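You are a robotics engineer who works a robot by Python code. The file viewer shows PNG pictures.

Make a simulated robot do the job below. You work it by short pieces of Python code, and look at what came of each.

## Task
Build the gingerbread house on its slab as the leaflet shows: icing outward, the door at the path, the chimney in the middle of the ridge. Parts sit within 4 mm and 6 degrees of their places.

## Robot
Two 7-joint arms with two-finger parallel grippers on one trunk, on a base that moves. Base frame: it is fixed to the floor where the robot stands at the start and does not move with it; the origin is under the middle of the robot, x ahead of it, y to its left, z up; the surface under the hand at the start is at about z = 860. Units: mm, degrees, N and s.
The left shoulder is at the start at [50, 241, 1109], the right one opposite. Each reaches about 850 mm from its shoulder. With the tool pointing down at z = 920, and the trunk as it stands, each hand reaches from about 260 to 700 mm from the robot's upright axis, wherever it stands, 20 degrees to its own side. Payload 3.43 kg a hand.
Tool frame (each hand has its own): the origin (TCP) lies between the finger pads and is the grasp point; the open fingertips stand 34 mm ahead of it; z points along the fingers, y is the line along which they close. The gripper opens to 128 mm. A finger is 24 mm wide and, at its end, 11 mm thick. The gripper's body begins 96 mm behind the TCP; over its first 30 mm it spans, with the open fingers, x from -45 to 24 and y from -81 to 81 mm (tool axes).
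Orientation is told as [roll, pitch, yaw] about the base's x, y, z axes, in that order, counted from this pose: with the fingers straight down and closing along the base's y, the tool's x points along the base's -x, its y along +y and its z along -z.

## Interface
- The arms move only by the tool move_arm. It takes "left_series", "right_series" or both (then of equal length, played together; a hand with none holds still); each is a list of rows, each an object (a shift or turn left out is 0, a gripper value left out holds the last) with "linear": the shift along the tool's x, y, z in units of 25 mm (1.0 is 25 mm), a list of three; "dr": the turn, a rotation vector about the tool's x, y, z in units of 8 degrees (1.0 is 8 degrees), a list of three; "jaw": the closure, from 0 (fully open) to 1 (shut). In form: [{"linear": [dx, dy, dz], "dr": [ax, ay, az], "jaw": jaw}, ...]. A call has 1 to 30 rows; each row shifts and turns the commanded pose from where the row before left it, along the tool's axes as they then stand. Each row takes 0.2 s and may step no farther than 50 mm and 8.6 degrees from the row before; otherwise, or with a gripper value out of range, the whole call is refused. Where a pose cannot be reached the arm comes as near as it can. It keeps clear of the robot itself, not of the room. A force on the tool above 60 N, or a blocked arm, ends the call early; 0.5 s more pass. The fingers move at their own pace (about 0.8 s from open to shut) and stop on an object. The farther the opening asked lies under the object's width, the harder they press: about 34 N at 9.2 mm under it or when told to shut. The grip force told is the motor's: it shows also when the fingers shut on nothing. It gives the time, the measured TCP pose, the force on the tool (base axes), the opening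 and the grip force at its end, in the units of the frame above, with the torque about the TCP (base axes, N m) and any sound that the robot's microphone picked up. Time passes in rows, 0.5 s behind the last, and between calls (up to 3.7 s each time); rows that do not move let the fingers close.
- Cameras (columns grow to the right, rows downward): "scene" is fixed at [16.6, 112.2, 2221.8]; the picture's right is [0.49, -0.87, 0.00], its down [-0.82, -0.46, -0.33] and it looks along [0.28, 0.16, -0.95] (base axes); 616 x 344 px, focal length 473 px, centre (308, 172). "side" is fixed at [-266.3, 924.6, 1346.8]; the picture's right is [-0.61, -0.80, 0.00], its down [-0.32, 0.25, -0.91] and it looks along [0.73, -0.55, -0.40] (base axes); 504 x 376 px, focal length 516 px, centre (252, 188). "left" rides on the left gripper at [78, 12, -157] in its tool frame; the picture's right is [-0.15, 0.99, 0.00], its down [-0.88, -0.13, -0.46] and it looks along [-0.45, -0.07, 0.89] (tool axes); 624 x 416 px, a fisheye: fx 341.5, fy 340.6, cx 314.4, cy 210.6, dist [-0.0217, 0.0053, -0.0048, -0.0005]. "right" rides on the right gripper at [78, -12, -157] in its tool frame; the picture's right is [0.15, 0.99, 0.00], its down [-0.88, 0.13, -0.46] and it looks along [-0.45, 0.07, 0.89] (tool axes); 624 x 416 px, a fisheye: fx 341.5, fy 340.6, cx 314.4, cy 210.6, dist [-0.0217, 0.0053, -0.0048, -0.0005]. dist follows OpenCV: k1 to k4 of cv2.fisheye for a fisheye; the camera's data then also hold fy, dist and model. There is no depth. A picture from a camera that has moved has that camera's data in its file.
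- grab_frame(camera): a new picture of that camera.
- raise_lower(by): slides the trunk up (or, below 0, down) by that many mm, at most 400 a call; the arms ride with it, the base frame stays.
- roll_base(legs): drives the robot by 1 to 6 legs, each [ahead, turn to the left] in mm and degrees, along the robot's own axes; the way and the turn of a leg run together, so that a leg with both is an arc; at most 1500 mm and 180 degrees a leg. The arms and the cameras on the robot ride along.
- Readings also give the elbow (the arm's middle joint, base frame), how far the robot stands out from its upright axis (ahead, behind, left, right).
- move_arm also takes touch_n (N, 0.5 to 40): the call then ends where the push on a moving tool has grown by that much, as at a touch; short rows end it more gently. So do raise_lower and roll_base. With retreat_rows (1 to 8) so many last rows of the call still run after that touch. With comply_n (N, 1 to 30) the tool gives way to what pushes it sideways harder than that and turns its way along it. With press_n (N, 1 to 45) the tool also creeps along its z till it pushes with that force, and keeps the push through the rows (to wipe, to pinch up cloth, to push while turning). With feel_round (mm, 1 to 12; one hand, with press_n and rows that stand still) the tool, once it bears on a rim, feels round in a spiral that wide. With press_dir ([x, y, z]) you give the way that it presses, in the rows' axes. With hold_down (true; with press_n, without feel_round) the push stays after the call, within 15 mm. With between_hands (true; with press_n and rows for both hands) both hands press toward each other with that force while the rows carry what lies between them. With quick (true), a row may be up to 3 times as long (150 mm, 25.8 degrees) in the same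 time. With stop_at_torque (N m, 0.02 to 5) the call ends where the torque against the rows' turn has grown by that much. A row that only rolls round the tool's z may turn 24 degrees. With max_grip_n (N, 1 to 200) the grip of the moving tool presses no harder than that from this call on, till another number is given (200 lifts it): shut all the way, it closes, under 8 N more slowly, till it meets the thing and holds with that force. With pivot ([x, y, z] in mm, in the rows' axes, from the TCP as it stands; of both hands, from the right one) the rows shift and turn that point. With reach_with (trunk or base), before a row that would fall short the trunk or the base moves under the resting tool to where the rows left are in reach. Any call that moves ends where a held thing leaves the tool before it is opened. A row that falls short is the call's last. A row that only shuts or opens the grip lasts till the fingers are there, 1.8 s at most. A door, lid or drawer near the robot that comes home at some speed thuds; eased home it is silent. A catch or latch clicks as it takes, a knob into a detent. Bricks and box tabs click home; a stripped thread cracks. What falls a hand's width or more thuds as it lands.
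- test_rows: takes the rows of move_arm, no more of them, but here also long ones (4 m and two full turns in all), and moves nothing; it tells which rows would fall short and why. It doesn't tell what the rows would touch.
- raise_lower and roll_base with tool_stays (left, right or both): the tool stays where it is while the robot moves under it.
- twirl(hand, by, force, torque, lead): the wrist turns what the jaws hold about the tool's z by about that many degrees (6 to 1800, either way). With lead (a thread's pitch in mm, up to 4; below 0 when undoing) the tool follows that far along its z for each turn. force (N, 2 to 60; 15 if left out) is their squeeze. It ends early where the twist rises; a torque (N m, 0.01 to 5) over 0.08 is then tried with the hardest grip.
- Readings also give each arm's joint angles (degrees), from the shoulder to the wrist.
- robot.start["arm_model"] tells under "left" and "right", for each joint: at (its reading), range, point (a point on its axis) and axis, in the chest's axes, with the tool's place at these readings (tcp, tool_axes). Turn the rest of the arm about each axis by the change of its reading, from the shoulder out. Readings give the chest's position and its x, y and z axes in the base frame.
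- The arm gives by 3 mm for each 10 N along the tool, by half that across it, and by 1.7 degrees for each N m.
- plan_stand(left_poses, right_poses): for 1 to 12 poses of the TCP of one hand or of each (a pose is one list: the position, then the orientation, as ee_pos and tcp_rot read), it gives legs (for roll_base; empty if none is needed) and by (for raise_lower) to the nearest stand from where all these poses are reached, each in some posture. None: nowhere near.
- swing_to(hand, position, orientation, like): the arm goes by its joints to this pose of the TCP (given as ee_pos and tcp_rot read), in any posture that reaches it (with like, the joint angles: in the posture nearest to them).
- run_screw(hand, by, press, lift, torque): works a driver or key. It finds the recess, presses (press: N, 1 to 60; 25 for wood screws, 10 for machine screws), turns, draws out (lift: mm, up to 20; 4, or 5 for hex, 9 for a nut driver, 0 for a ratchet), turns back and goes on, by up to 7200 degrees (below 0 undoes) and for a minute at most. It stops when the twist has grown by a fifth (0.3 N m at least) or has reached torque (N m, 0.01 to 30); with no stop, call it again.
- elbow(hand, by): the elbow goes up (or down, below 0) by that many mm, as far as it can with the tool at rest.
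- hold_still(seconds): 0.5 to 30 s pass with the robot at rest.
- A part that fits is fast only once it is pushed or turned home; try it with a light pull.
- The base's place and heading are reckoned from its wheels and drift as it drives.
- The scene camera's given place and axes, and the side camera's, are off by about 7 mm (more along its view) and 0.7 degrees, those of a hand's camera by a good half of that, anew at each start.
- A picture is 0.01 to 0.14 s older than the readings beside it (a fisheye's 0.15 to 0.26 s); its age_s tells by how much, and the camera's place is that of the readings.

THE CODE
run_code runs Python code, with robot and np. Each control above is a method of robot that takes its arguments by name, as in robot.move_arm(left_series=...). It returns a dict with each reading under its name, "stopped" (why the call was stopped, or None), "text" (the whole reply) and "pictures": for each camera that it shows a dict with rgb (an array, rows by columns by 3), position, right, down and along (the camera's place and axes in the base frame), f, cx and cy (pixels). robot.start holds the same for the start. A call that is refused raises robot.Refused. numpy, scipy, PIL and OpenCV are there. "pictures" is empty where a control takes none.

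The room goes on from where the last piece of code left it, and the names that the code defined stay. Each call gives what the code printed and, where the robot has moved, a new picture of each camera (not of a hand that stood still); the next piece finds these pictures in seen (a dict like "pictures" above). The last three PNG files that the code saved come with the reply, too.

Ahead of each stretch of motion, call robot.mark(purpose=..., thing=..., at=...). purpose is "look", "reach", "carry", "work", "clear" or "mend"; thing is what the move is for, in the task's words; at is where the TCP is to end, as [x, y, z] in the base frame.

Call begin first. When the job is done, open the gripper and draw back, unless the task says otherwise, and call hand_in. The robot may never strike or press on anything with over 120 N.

Request:
begin()

```text
The code runs in /workdir/runs/start0.
time: 0.0
left_ee_pos: [352.8, 415.0, 1189.8]
left_tcp_rot: [0.1, 0.0, 0.0]
left_wrist_force: [0.4, 0.3, -0.3]
left_wrist_torque: [0.06, -0.01, 0.01]
left_opening: 128.1
left_gripper_force: 0.1
left_joint angles: [-1.5, 132.8, 22.2, 86.4, 133.9, -107.2, 12.7]
left_elbow: [72.8, 462.6, 1326.9]
right_ee_pos: [303.2, 20.0, 1194.4]
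right_tcp_rot: [-0.2, 0.0, 0.0]
right_wrist_force: [0.2, 0.4, -0.9]
right_wrist_torque: [0.0, 0.02, -0.02]
right_opening: 128.0
right_gripper_force: 0.1
right_joint angles: [124.9, 4.5, -67.8, 82.1, -55.1, 115.2, -87.3]
right_elbow: [297.0, -249.6, 1292.4]
trunk travel left (down, up): [-280.0, 121.0]
robot x, y, heading: [1.9, -1.5, 0.0]
stands out: [398.0, 280.0, 532.0, 311.0]
chest position: [-0.7, -0.5, 1109.1]
chest axes: [[1.0, 0.0, 0.0], [0.0, 1.0, 0.0], [0.0, 0.0, 1.0]]
at 0 s; pictures: scene, right, left, side
```

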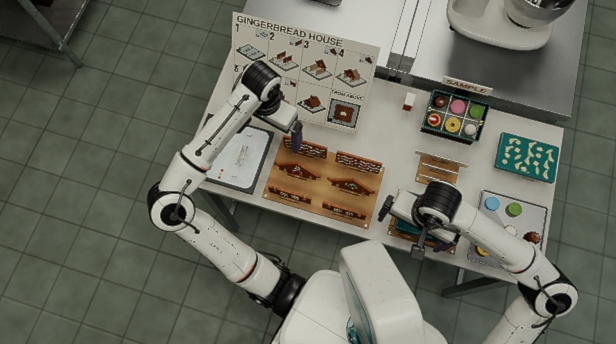

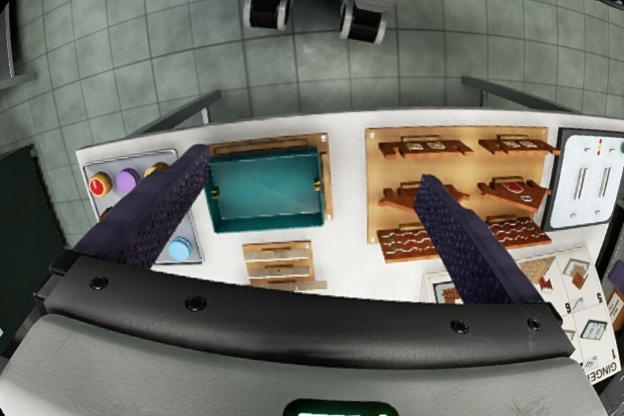

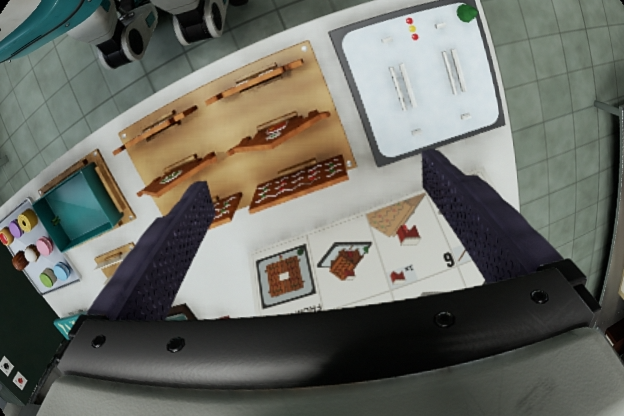

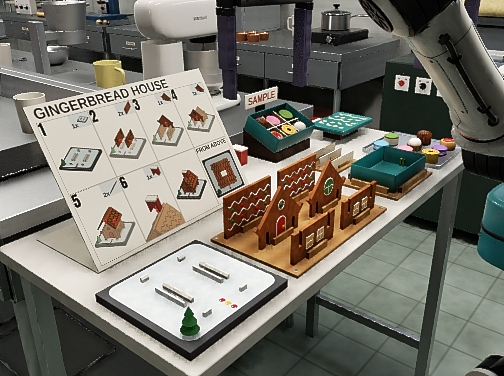

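```python
from PIL import Image
import cv2
P=robot.start['pictures']
for k,v in P.items():
    print(k,{a:(b if a!='rgb' else b.shape) for a,b in v.items()})
    Image.fromarray(v['rgb']).save(f's_{k}.png')
def crop(pic,box,s,name):
    im=Image.fromarray(pic['rgb']).crop(box)
    im=im.resize((im.width*s,im.height*s),Image.LANCZOS); im.save(name)
crop(P['side'],(20,60,260,280),5,'a.png')
crop(P['side'],(190,130,400,290),6,'b.png')
crop(P['side'],(85,230,305,365),6,'c.png')
print(robot.start.keys()); print(robot.start['arm_model'])
```

```text
scene {'position': array([  16.6,  112.2, 2221.8]), 'right': array([ 0.4912, -0.871 ,  0.    ]), 'down': array([-0.8233, -0.4643, -0.3264]), 'along': array([ 0.2844,  0.1604, -0.9452]), 'f': 472.6, 'cx': 308.0, 'cy': 172.0, 'age_s': 0.092, 'rgb': (344, 616, 3)}
right {'position': array([ 226.4,    9.5, 1351.6]), 'right': array([-1.464e-01,  9.893e-01,  6.000e-04]), 'down': array([0.8806, 0.13  , 0.4557]), 'along': array([ 0.4507,  0.0673, -0.8901]), 'f': 341.5, 'cx': 314.4, 'cy': 210.6, 'fy': 340.6, 'dist': array([-0.0217,  0.0053, -0.0048, -0.0005]), 'model': 'fisheye', 'age_s': 0.236, 'rgb': (416, 624, 3)}
left {'position': array([ 276. ,  426.6, 1346.4]), 'right': array([ 0.145 ,  0.9894, -0.0014]), 'down': array([ 0.8805, -0.1283,  0.4563]), 'along': array([ 0.4512, -0.0674, -0.8899]), 'f': 341.5, 'cx': 314.4, 'cy': 210.6, 'fy': 340.6, 'dist': array([-0.0217,  0.0053, -0.0048, -0.0005]), 'model': 'fisheye', 'age_s': 0.218, 'rgb': (416, 624, 3)}
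side {'position': array([-266.3,  924.6, 1346.8]), 'right': array([-0.6062, -0.7953,  0.    ]), 'down': array([-0.322 ,  0.2454, -0.9144]), 'along': array([ 0.7273, -0.5543, -0.4048]), 'f': 516.5, 'cx': 252.0, 'cy': 188.0, 'age_s': 0.056, 'rgb': (376, 504, 3)}
dict_keys(['stopped', 'text', 'time', 'left_ee_pos', 'left_tcp_rot', 'left_wrist_force', 'left_wrist_torque', 'left_opening', 'left_gripper_force', 'left_joint angles', 'left_elbow', 'right_ee_pos', 'right_tcp_rot', 'right_wrist_force', 'right_wrist_torque', 'right_opening', 'right_gripper_force', 'right_joint angles', 'right_elbow', 'trunk travel left (down, up)', 'robot x, y, heading', 'stands out', 'chest position', 'chest axes', 'pictures', 'arm_model'])
{'left': {'at': [-1.48, 132.84, 22.2, 86.37, 133.92, -107.18, 12.72], 'range': [[-66.0, 170.0], [-23.0, 147.0], [-147.0, 147.0], [2.0, 144.0], [-164.0, 164.0], [-115.0, 115.0], [-172.0, 172.0]], 'point': [[50.0, 176.7, 0.0], [50.0, 241.1, 0.0], [51.6, 309.3, 63.2], [74.1, 463.3, 215.8], [162.7, 458.1, 257.4], [352.9, 415.2, 317.7], [352.9, 415.2, 262.7]], 'axis': [[0.0, -1.0, 0.0], [0.9997, 0.0, -0.0258], [-0.0176, -0.7332, -0.6798], [0.3602, 0.6296, -0.6884], [-0.9319, 0.2101, -0.2955], [-0.22, -0.9755, 0.0003], [-0.0001, 0.0004, 1.0]], 'slides': [False, False, False, False, False, False, False], 'tcp': [352.9, 415.1, 81.7], 'tool_axes': [[-1.0, -0.0001, -0.0001], [-0.0001, 1.0, -0.0004], [0.0001, -0.0004, -1.0]]}, 'right': {'at': [124.9, 4.49, -67.84, 82.14, -55.14, 115.16, -87.29], 'range': [[-66.0, 170.0], [-23.0, 147.0], [-147.0, 147.0], [2.0, 144.0], [-164.0, 164.0], [-115.0, 115.0], [-172.0, 172.0]], 'point': [[50.0, -176.8, 0.0], [50.0, -241.2, 0.0], [126.0, -248.4, 53.1], [300.3, -246.9, 183.9], [312.8, -164.2, 235.0], [304.0, 20.2, 321.9], [304.0, 20.2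, 266.9]], 'axis': [[0.0, -1.0, 0.0], [0.5722, 0.0, -0.8201], [0.8176, -0.0783, 0.5704], [-0.5541, -0.376, 0.7426], [-0.0431, 0.9039, 0.4255], [-0.9989, -0.0477, 0.0001], [-0.0001, 0.0003, -1.0]], 'slides': [False, False, False, False, False, False, False], 'tcp': [304.0, 20.2, 85.9], 'tool_axes': [[-1.0, -0.0004, 0.0001], [-0.0004, 1.0, 0.0003], [-0.0001, 0.0003, -1.0]]}}
at 0 s; pictures: a.png, b.png, c.png
```

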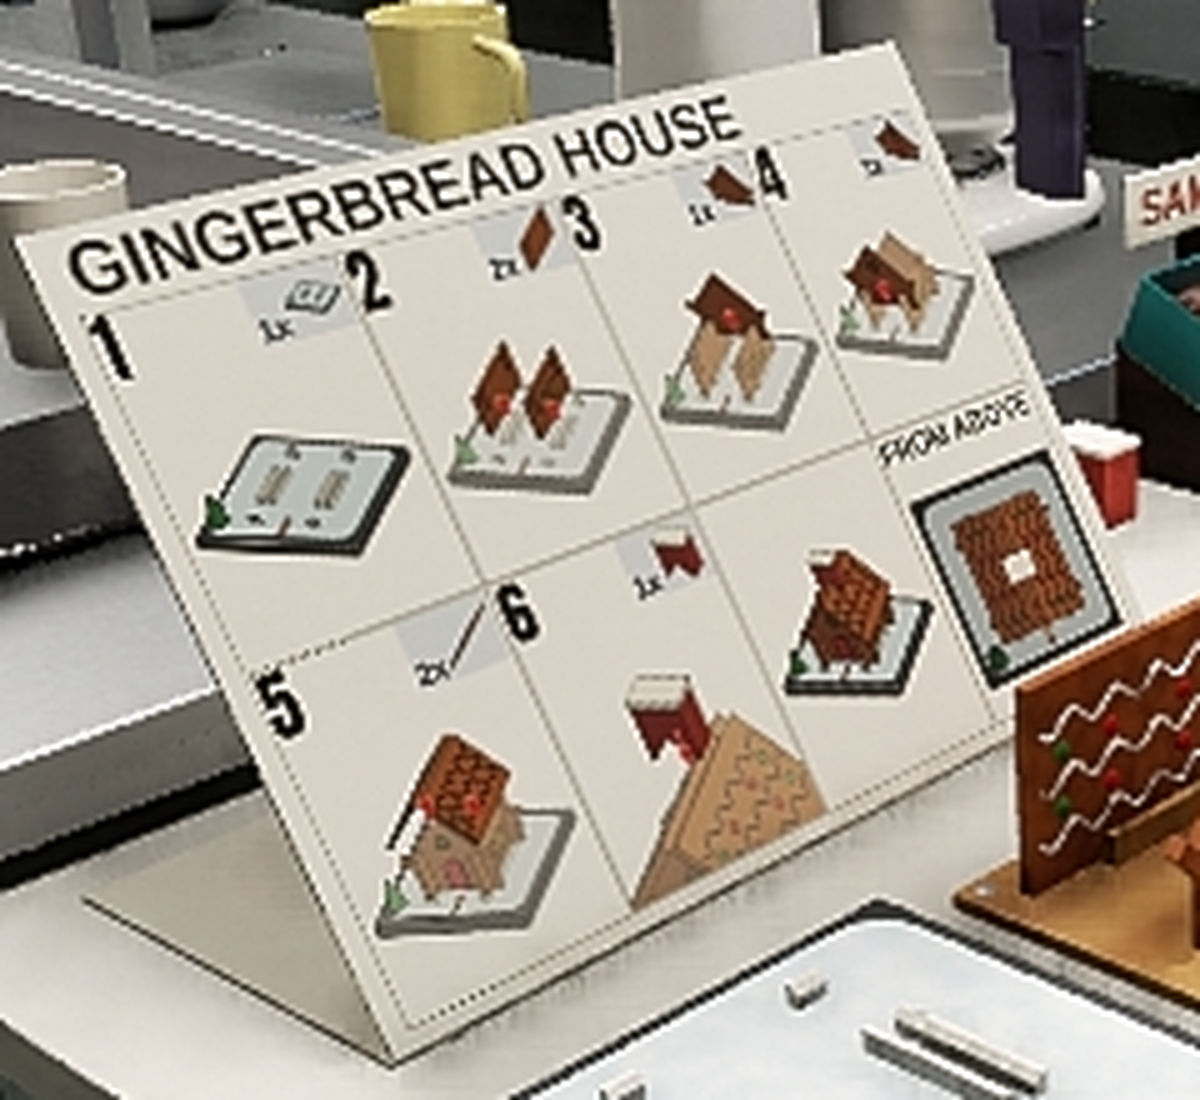

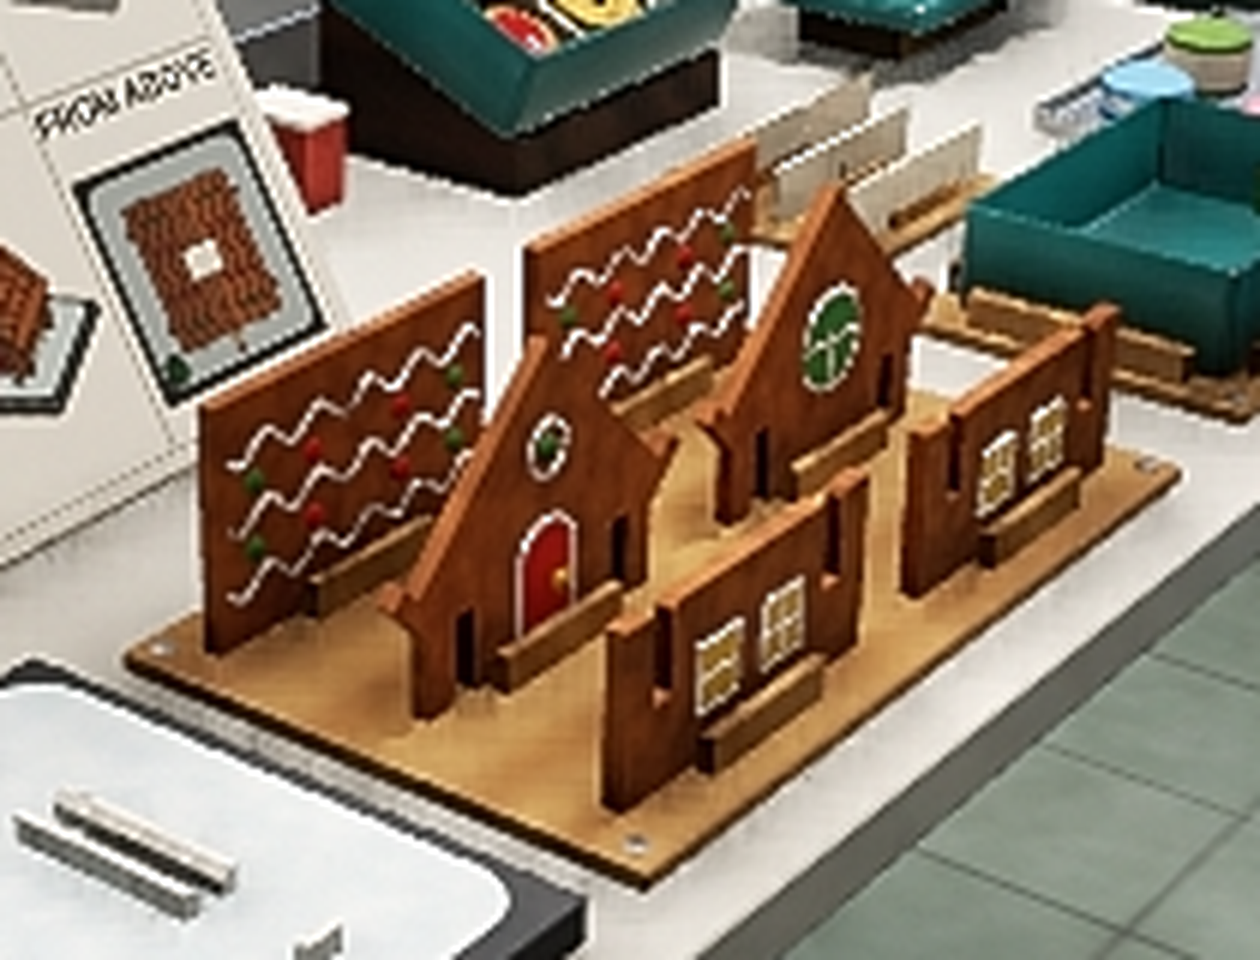

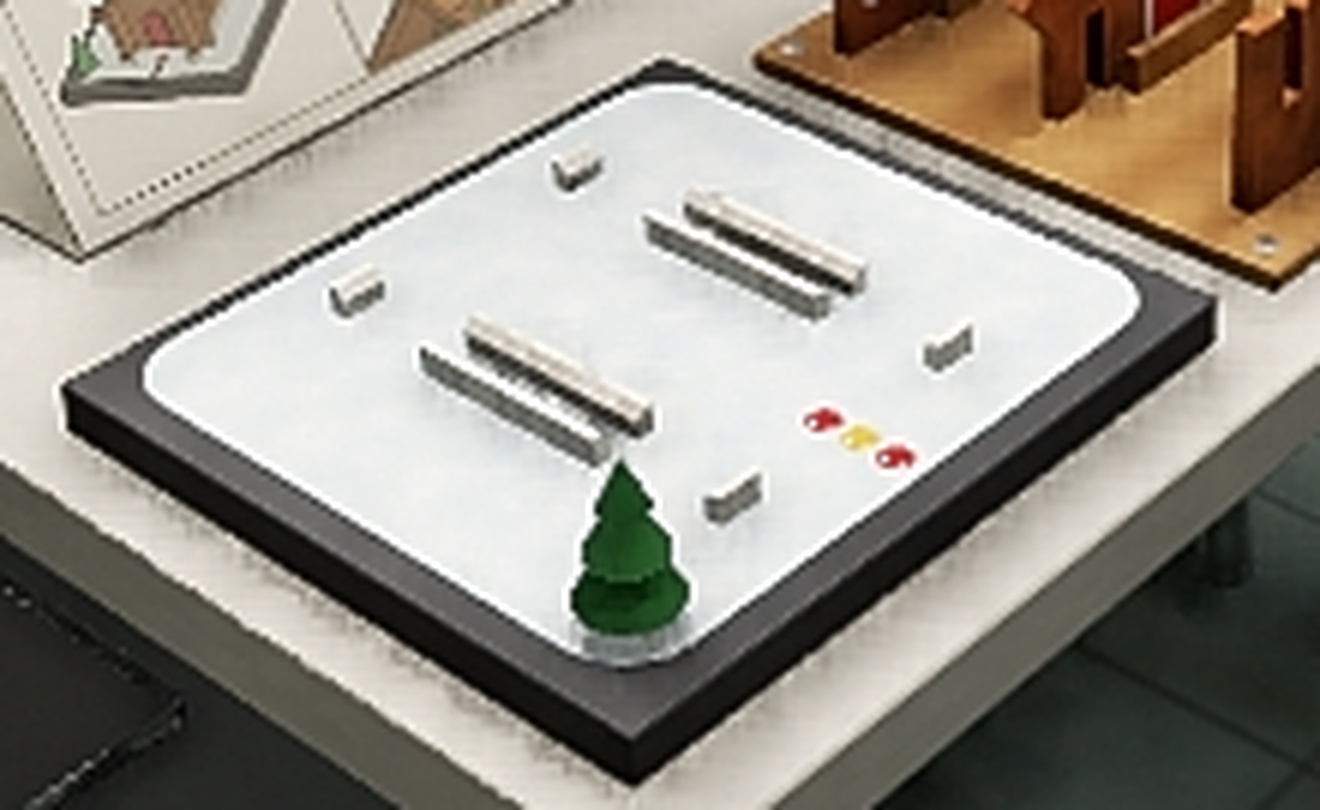

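```python
crop(P['left'],(320,0,520,180),6,'a.png')
crop(P['left'],(105,30,365,240),5,'b.png')
crop(P['right'],(355,110,624,280),5,'c.png')
```

```text
at 0 s; pictures: a.png, b.png, c.png
```

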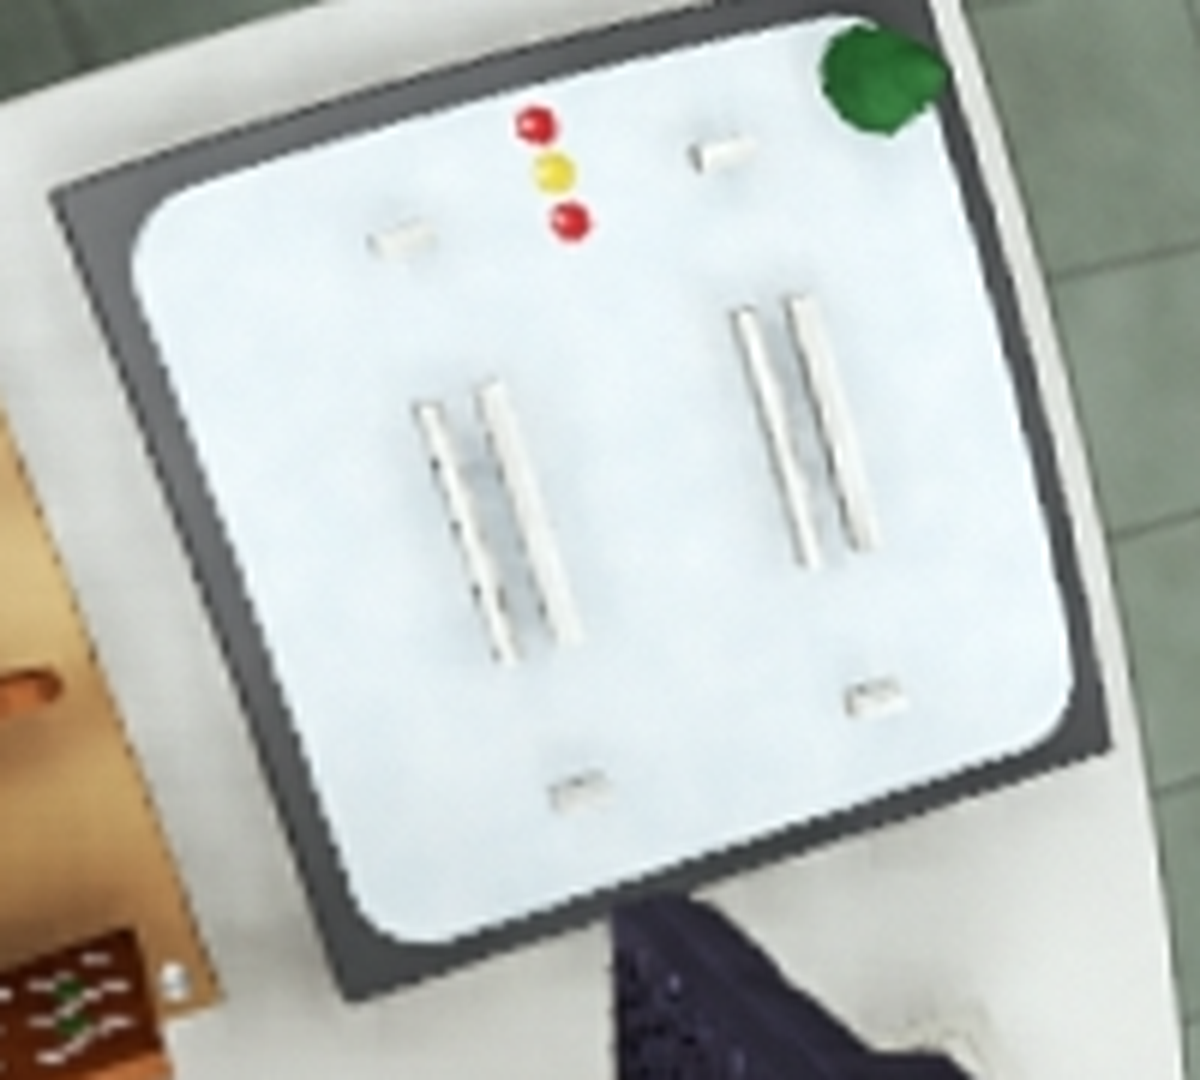

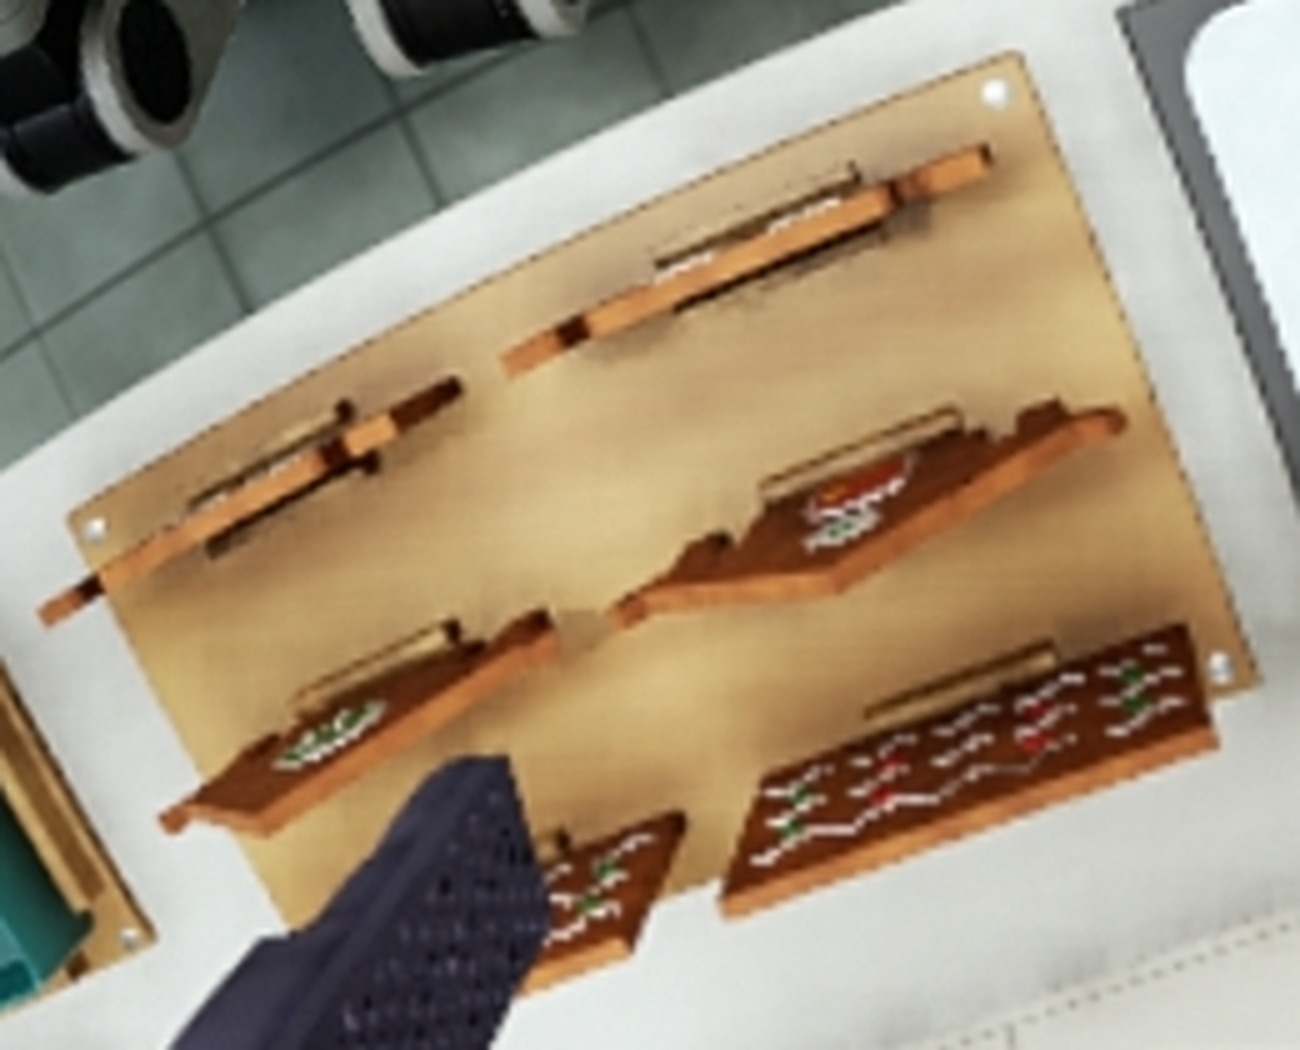

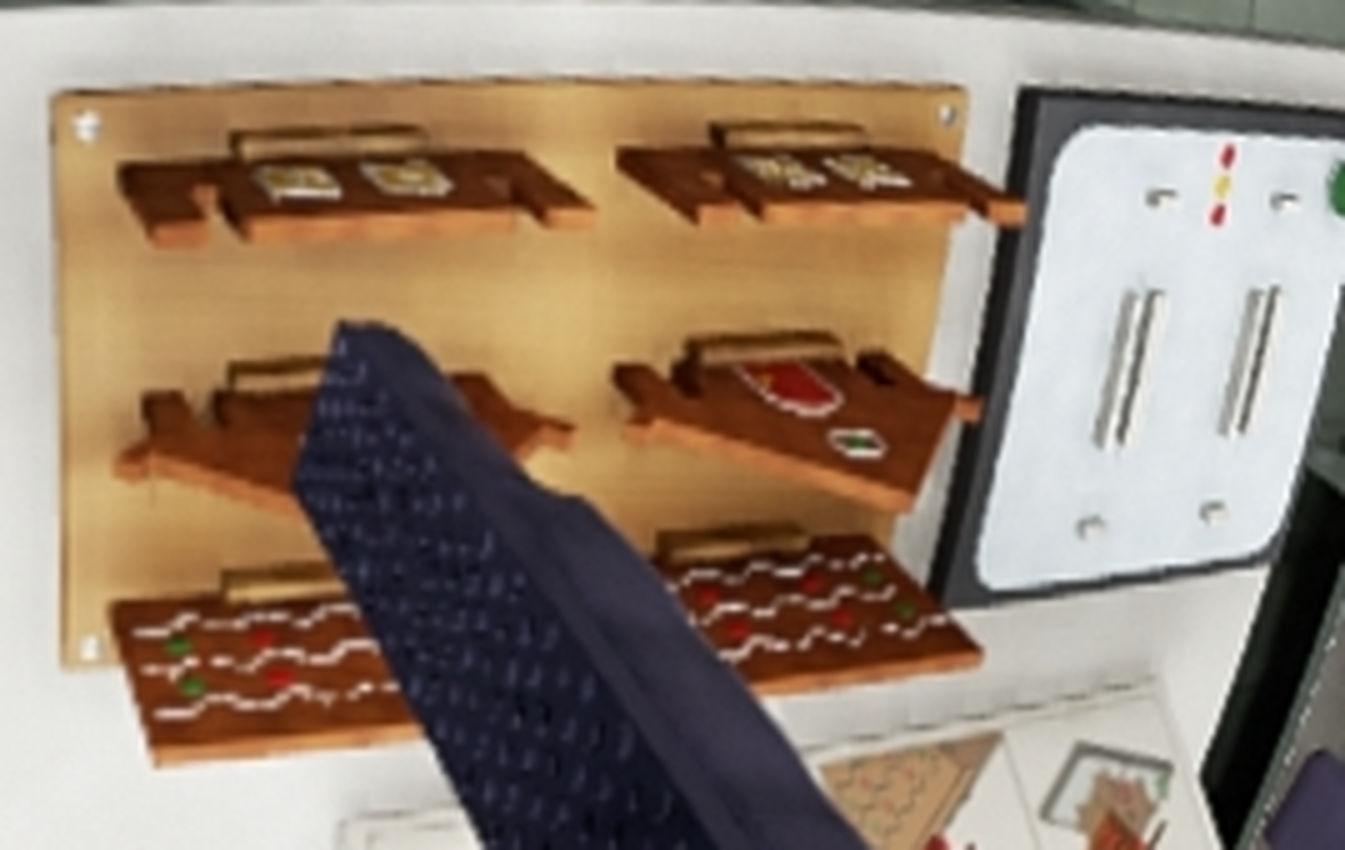

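```python
crop(P['scene'],(190,0,450,240),5,'a.png')
crop(P['left'],(240,180,480,320),5,'b.png')
crop(P['scene'],(370,60,450,140),12,'c.png')
```

```text
at 0 s; pictures: a.png, b.png, c.png
```

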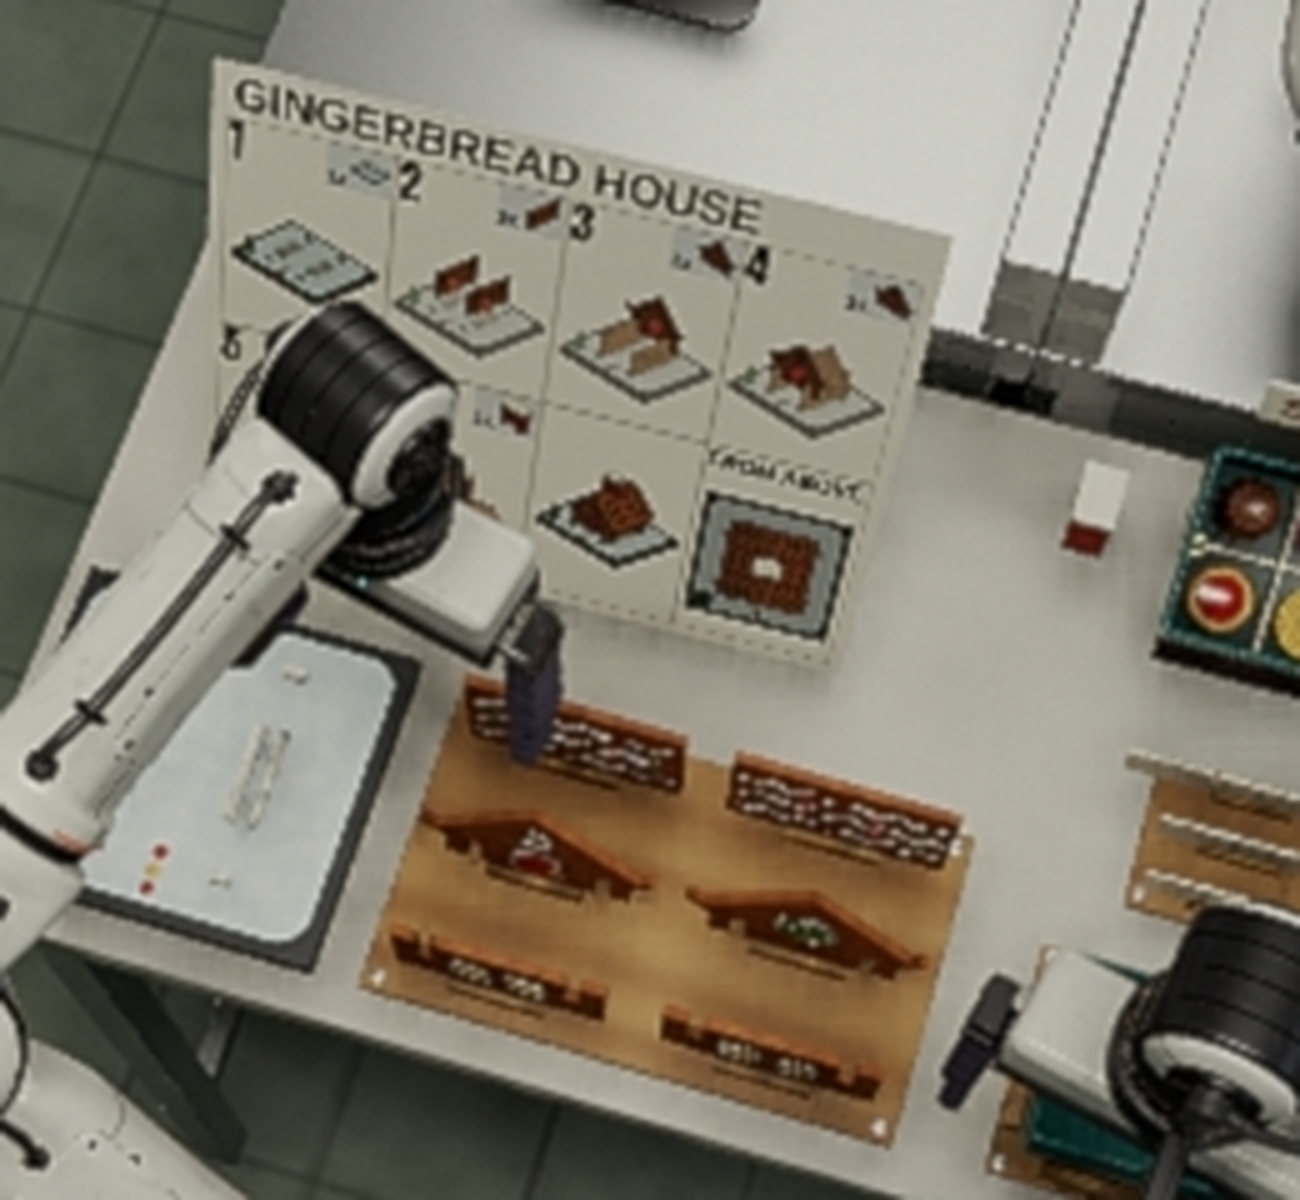

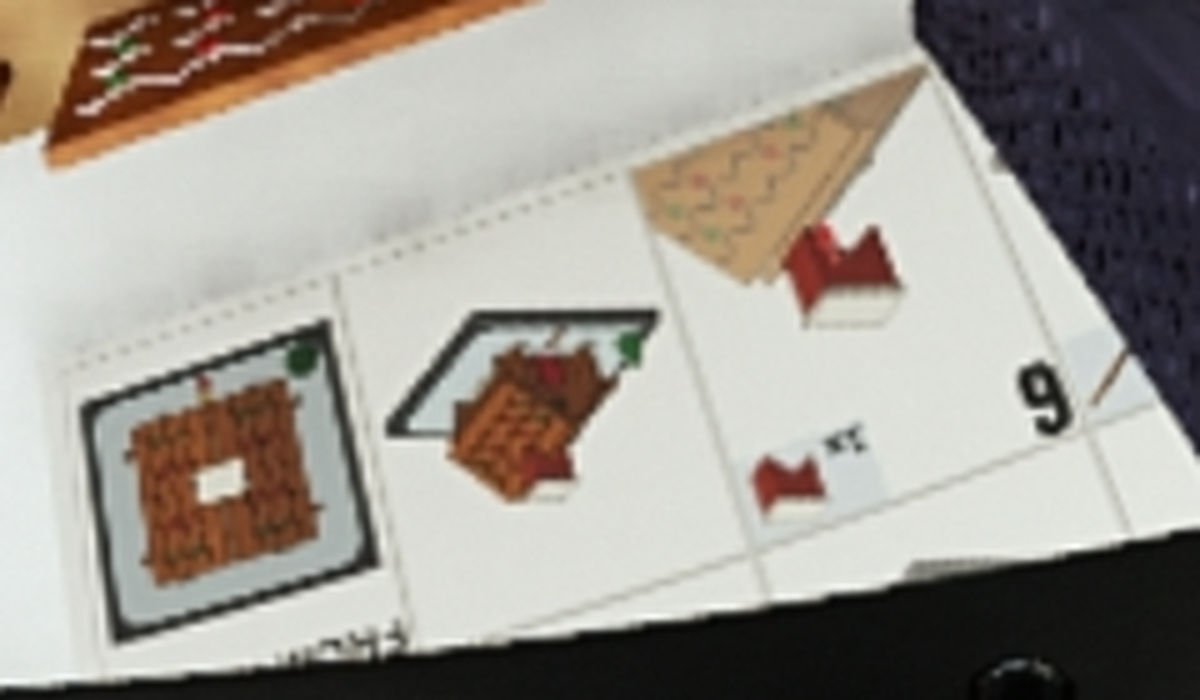

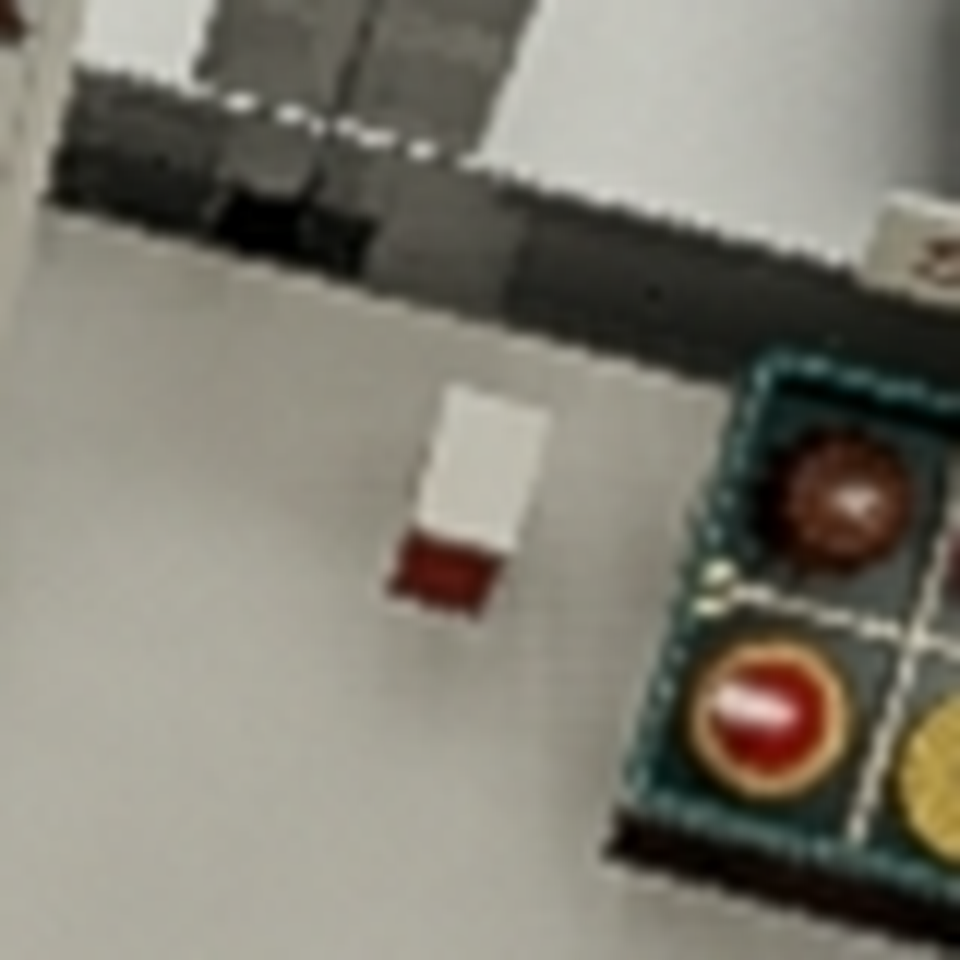

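```python
from scipy.spatial.transform import Rotation as Rot
from scipy.optimize import least_squares
np.set_printoptions(precision=2,suppress=True,linewidth=160)
def camR(p):
    R=np.array([p['right'],p['down'],p['along']],float).T
    u,s,vt=np.linalg.svd(R); return u@vt
def proj(p,X,R=None,t=None):
    X=np.atleast_2d(np.asarray(X,float))
    if R is None: R=camR(p)
    if t is None: t=np.array(p['position'],float)
    c=(X-t)@R
    if p.get('model')=='fisheye':
        r=np.hypot(c[:,0],c[:,1]); th=np.arctan2(r,c[:,2]); k=p['dist']
        td=th*(1+k[0]*th**2+k[1]*th**4+k[2]*th**6+k[3]*th**8)
        s=td/np.maximum(r,1e-9)
        return np.c_[p['f']*c[:,0]*s+p['cx'],p['fy']*c[:,1]*s+p['cy']]
    return np.c_[p['f']*c[:,0]/c[:,2]+p['cx'],p['f']*c[:,1]/c[:,2]+p['cy']]
def ray(p,uv,R=None):
    if R is None: R=camR(p)
    u,v=uv
    if p.get('model')=='fisheye':
        x=(u-p['cx'])/p['f']; y=(v-p['cy'])/p['fy']; td=np.hypot(x,y); th=td; k=p['dist']
        for i in range(20): th=td/(1+k[0]*th**2+k[1]*th**4+k[2]*th**6+k[3]*th**8)
        d=np.array([x/td*np.sin(th),y/td*np.sin(th),np.cos(th)])
    else:
        d=np.array([(u-p['cx'])/p['f'],(v-p['cy'])/p['f'],1]); d/=np.linalg.norm(d)
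    return R@d
def onz(p,uv,z):
    d=ray(p,uv); t=np.array(p['position']); return t+d*(z-t[2])/d[2]
def tri(obs):
    A=np.zeros((3,3));b=np.zeros(3)
    for p,uv in obs:
        d=ray(p,uv);M=np.eye(3)-np.outer(d,d);A+=M;b+=M@np.array(p['position'])
    X=np.linalg.solve(A,b)
    return X,[proj(p,X)[0]-np.array(uv) for p,uv in obs]
# leaflet
src=np.float32([[20+15/5,60+237/5],[20+893/5,60+42/5],[20+1165/5,60+668/5],[20+392/5,60+1065/5]])-0.5
W,H=1500,1000
M=cv2.getPerspectiveTransform(src,np.float32([[0,0],[W,0],[W,H],[0,H]]))
Image.fromarray(cv2.warpPerspective(P['side']['rgb'],M,(W,H),flags=cv2.INTER_CUBIC)).save('a.png')
def ortho(p,z,x0,x1,y0,y1,s):
    xs=np.arange(x1,x0,-1/s); ys=np.arange(y1,y0,-1/s)
    Y,X=np.meshgrid(ys,xs)
    uv=proj(p,np.c_[X.ravel(),Y.ravel(),np.full(X.size,z)]).astype(np.float32)
    return cv2.remap(p['rgb'],uv[:,0].reshape(X.shape),uv[:,1].reshape(X.shape),cv2.INTER_CUBIC)
Image.fromarray(ortho(P['left'],870,150,650,0,750,1.7)).save('b.png')
La=lambda x,y:(320+x/6,y/6); Lb=lambda x,y:(105+x/5,30+y/5); Rc=lambda x,y:(355+x/5,110+y/5)
Sb=lambda x,y:(190+x/6,130+y/6); Sc=lambda x,y:(85+x/6,230+y/6); Ca=lambda x,y:(190+x/5,y/5)
F={
'candy1':dict(left=La(537,125),right=Rc(1228,156),side=Sc(895,457),scene=Ca(147,887)),
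'candy2':dict(left=La(554,173),right=Rc(1223,186),side=Sc(858,438),scene=Ca(154,869)),
'candy3':dict(left=La(571,221),right=Rc(1218,215),side=Sc(823,420),scene=Ca(161,851)),
'screwNL':dict(left=Lb(996,93),right=Rc(947,113),side=Sb(636,843),scene=Ca(379,976)),
'screwNR':dict(left=Lb(95,527),right=Rc(86,126),side=Sb(1146,464),scene=Ca(879,1127)),
'screwFL':dict(left=Lb(1219,665),side=Sb(162,649)),
'slabNR':dict(left=La(50,192),right=Rc(1034,88),side=Sc(1217,297),scene=Ca(311,970)),
'slabFR':dict(left=La(348,1003),right=Rc(942,610),side=Sc(664,57),scene=Ca(419,659)),
'slabFL':dict(left=La(1112,748),side=Sc(62,386)),
'doorApex':dict(left=Lb(836,581),right=Rc(912,502),side=Sb(538,339)),
'backApex':dict(left=Lb(264,825),side=Sb(835,186),scene=Ca(812,893)),
'roofLtopL':dict(left=Lb(1216,735),right=Rc(981,655),side=Sb(205,405)),
'roofLtopR':dict(left=Lb(724,907),side=Sb(480,271),scene=Ca(688,741)),
'roofRtopL':dict(left=Lb(631,948),side=Sb(531,248),scene=Ca(737,756)),
'roofRtopR':dict(right=Rc(155,758),side=Sb(752,141),scene=Ca(960,822)),
}
for k,v in F.items():
    X,r=tri([(P[c],uv) for c,uv in v.items()]); print(k,X,list(v),np.array(r).ravel())
```

```text
candy1 [253.47 561.24 878.4 ] ['left', 'right', 'side', 'scene'] [ 1.74  4.43 -1.53  6.45  0.32 -2.79 -3.55  6.36]
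candy2 [265.25 564.02 878.18] ['left', 'right', 'side', 'scene'] [ 1.78  4.54 -1.6   6.35  0.41 -2.61 -3.56  6.27]
candy3 [276.89 566.78 877.96] ['left', 'right', 'side', 'scene'] [ 1.72  4.55 -1.7   6.32  0.36 -2.51 -3.61  6.25]
screwNL [278.01 414.28 869.2 ] ['left', 'right', 'side', 'scene'] [ 1.92  4.08 -1.35  7.27  0.96 -1.81 -3.23  5.83]
screwNR [345.97 112.74 871.05] ['left', 'right', 'side', 'scene'] [ 2.49  3.3  -0.31  7.2   1.35 -0.97 -2.17  5.07]
screwFL [452.03 455.6  862.9 ] ['left', 'side'] [2.14 1.59 2.04 0.58]
slabNR [259.37 449.07 874.84] ['left', 'right', 'side', 'scene'] [ 1.48  4.09 -0.78  7.97  0.91 -1.63 -3.15  6.24]
slabFR [464.68 498.5  871.83] ['left', 'right', 'side', 'scene'] [ 2.56  3.77 -3.1   6.11  0.27 -0.71 -3.33  5.51]
slabFL [411.05 712.78 869.75] ['left', 'side'] [0.78 0.68 0.95 0.52]
doorApex [375.46 366.35 972.52] ['left', 'right', 'side'] [ 2.96 -1.56 -0.44  3.49  2.94  0.73]
backApex [423.27 203.   973.55] ['left', 'side', 'scene'] [ 3.81  6.63 -0.67 -1.36 -0.86  4.41]
roofLtopL [433.54 448.65 951.99] ['left', 'right', 'side'] [ 2.63 -1.8  -0.58  3.09  2.53  0.97]
roofLtopR [479.08 311.69 948.14] ['left', 'side', 'scene'] [ 2.38  8.   -0.36  0.03 -1.14  3.9 ]
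roofRtopL [486.66 282.73 947.09] ['left', 'side', 'scene'] [ 2.35  6.79 -0.29 -0.03 -0.9   3.48]
roofRtopR [511.74 155.87 949.16] ['right', 'side', 'scene'] [-2.7   7.11 -0.72  0.66 -2.21  3.24]
at 0 s; pictures: a.png, b.png
```

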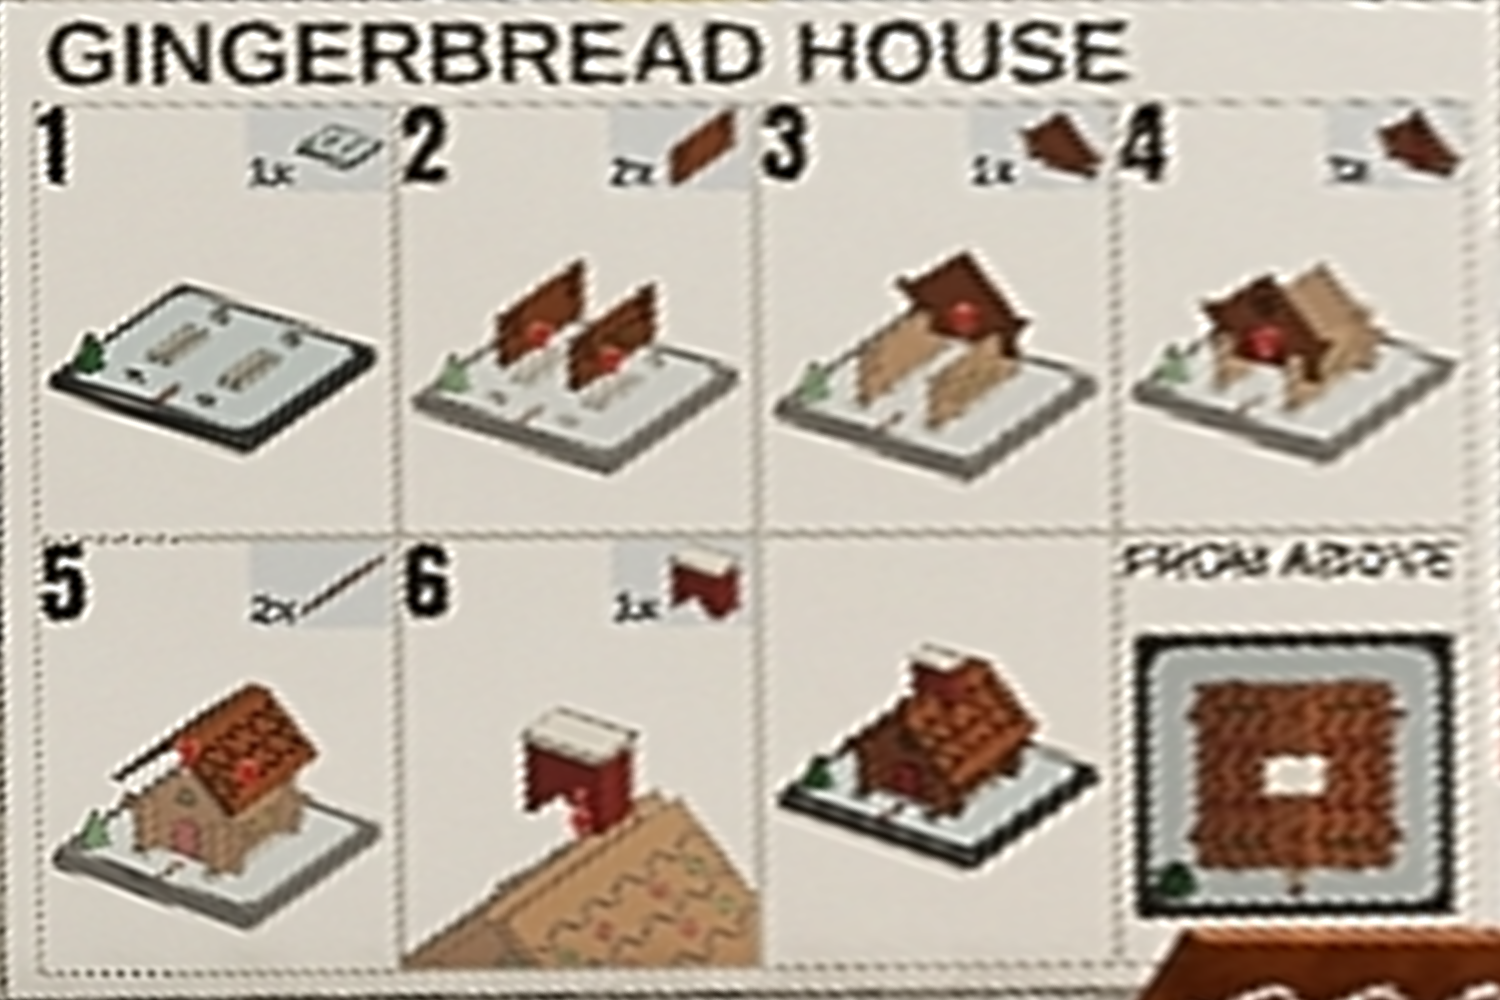

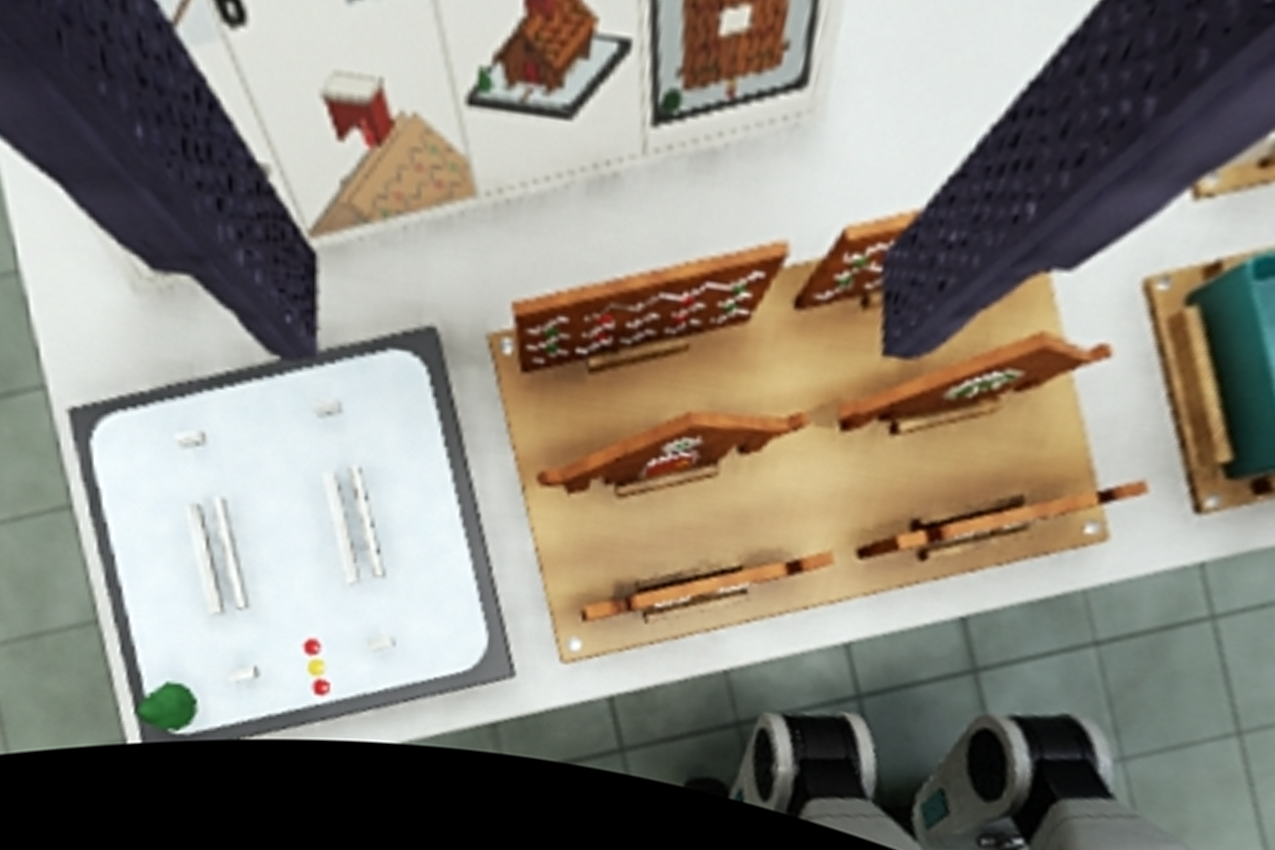

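```python
def crop(pic,box,s,name=None,gamma=1.0,grid=0):
    a=pic['rgb']
    if gamma!=1: a=(255*(a/255.)**gamma).astype(np.uint8)
    im=Image.fromarray(a).crop(box)
    im=im.resize((im.width*s,im.height*s),Image.BICUBIC)
    if name: im.save(name)
    return im
def hcat(ims,name):
    W=sum(i.width for i in ims);H=max(i.height for i in ims);o=Image.new('RGB',(W,H));x=0
    for i in ims:o.paste(i,(x,0));x+=i.width
    o.save(name)
hcat([crop(P['left'],(90,160,230,330),5,gamma=.5),crop(P['left'],(410,130,550,300),5,gamma=.5)],'a.png')
crop(P['side'],(190,0,350,110),8,'b.png',gamma=.6)
crop(P['side'],(250,150,350,260),11,'c.png',gamma=.7)
```

```text
at 0 s; pictures: a.png, b.png, c.png
```

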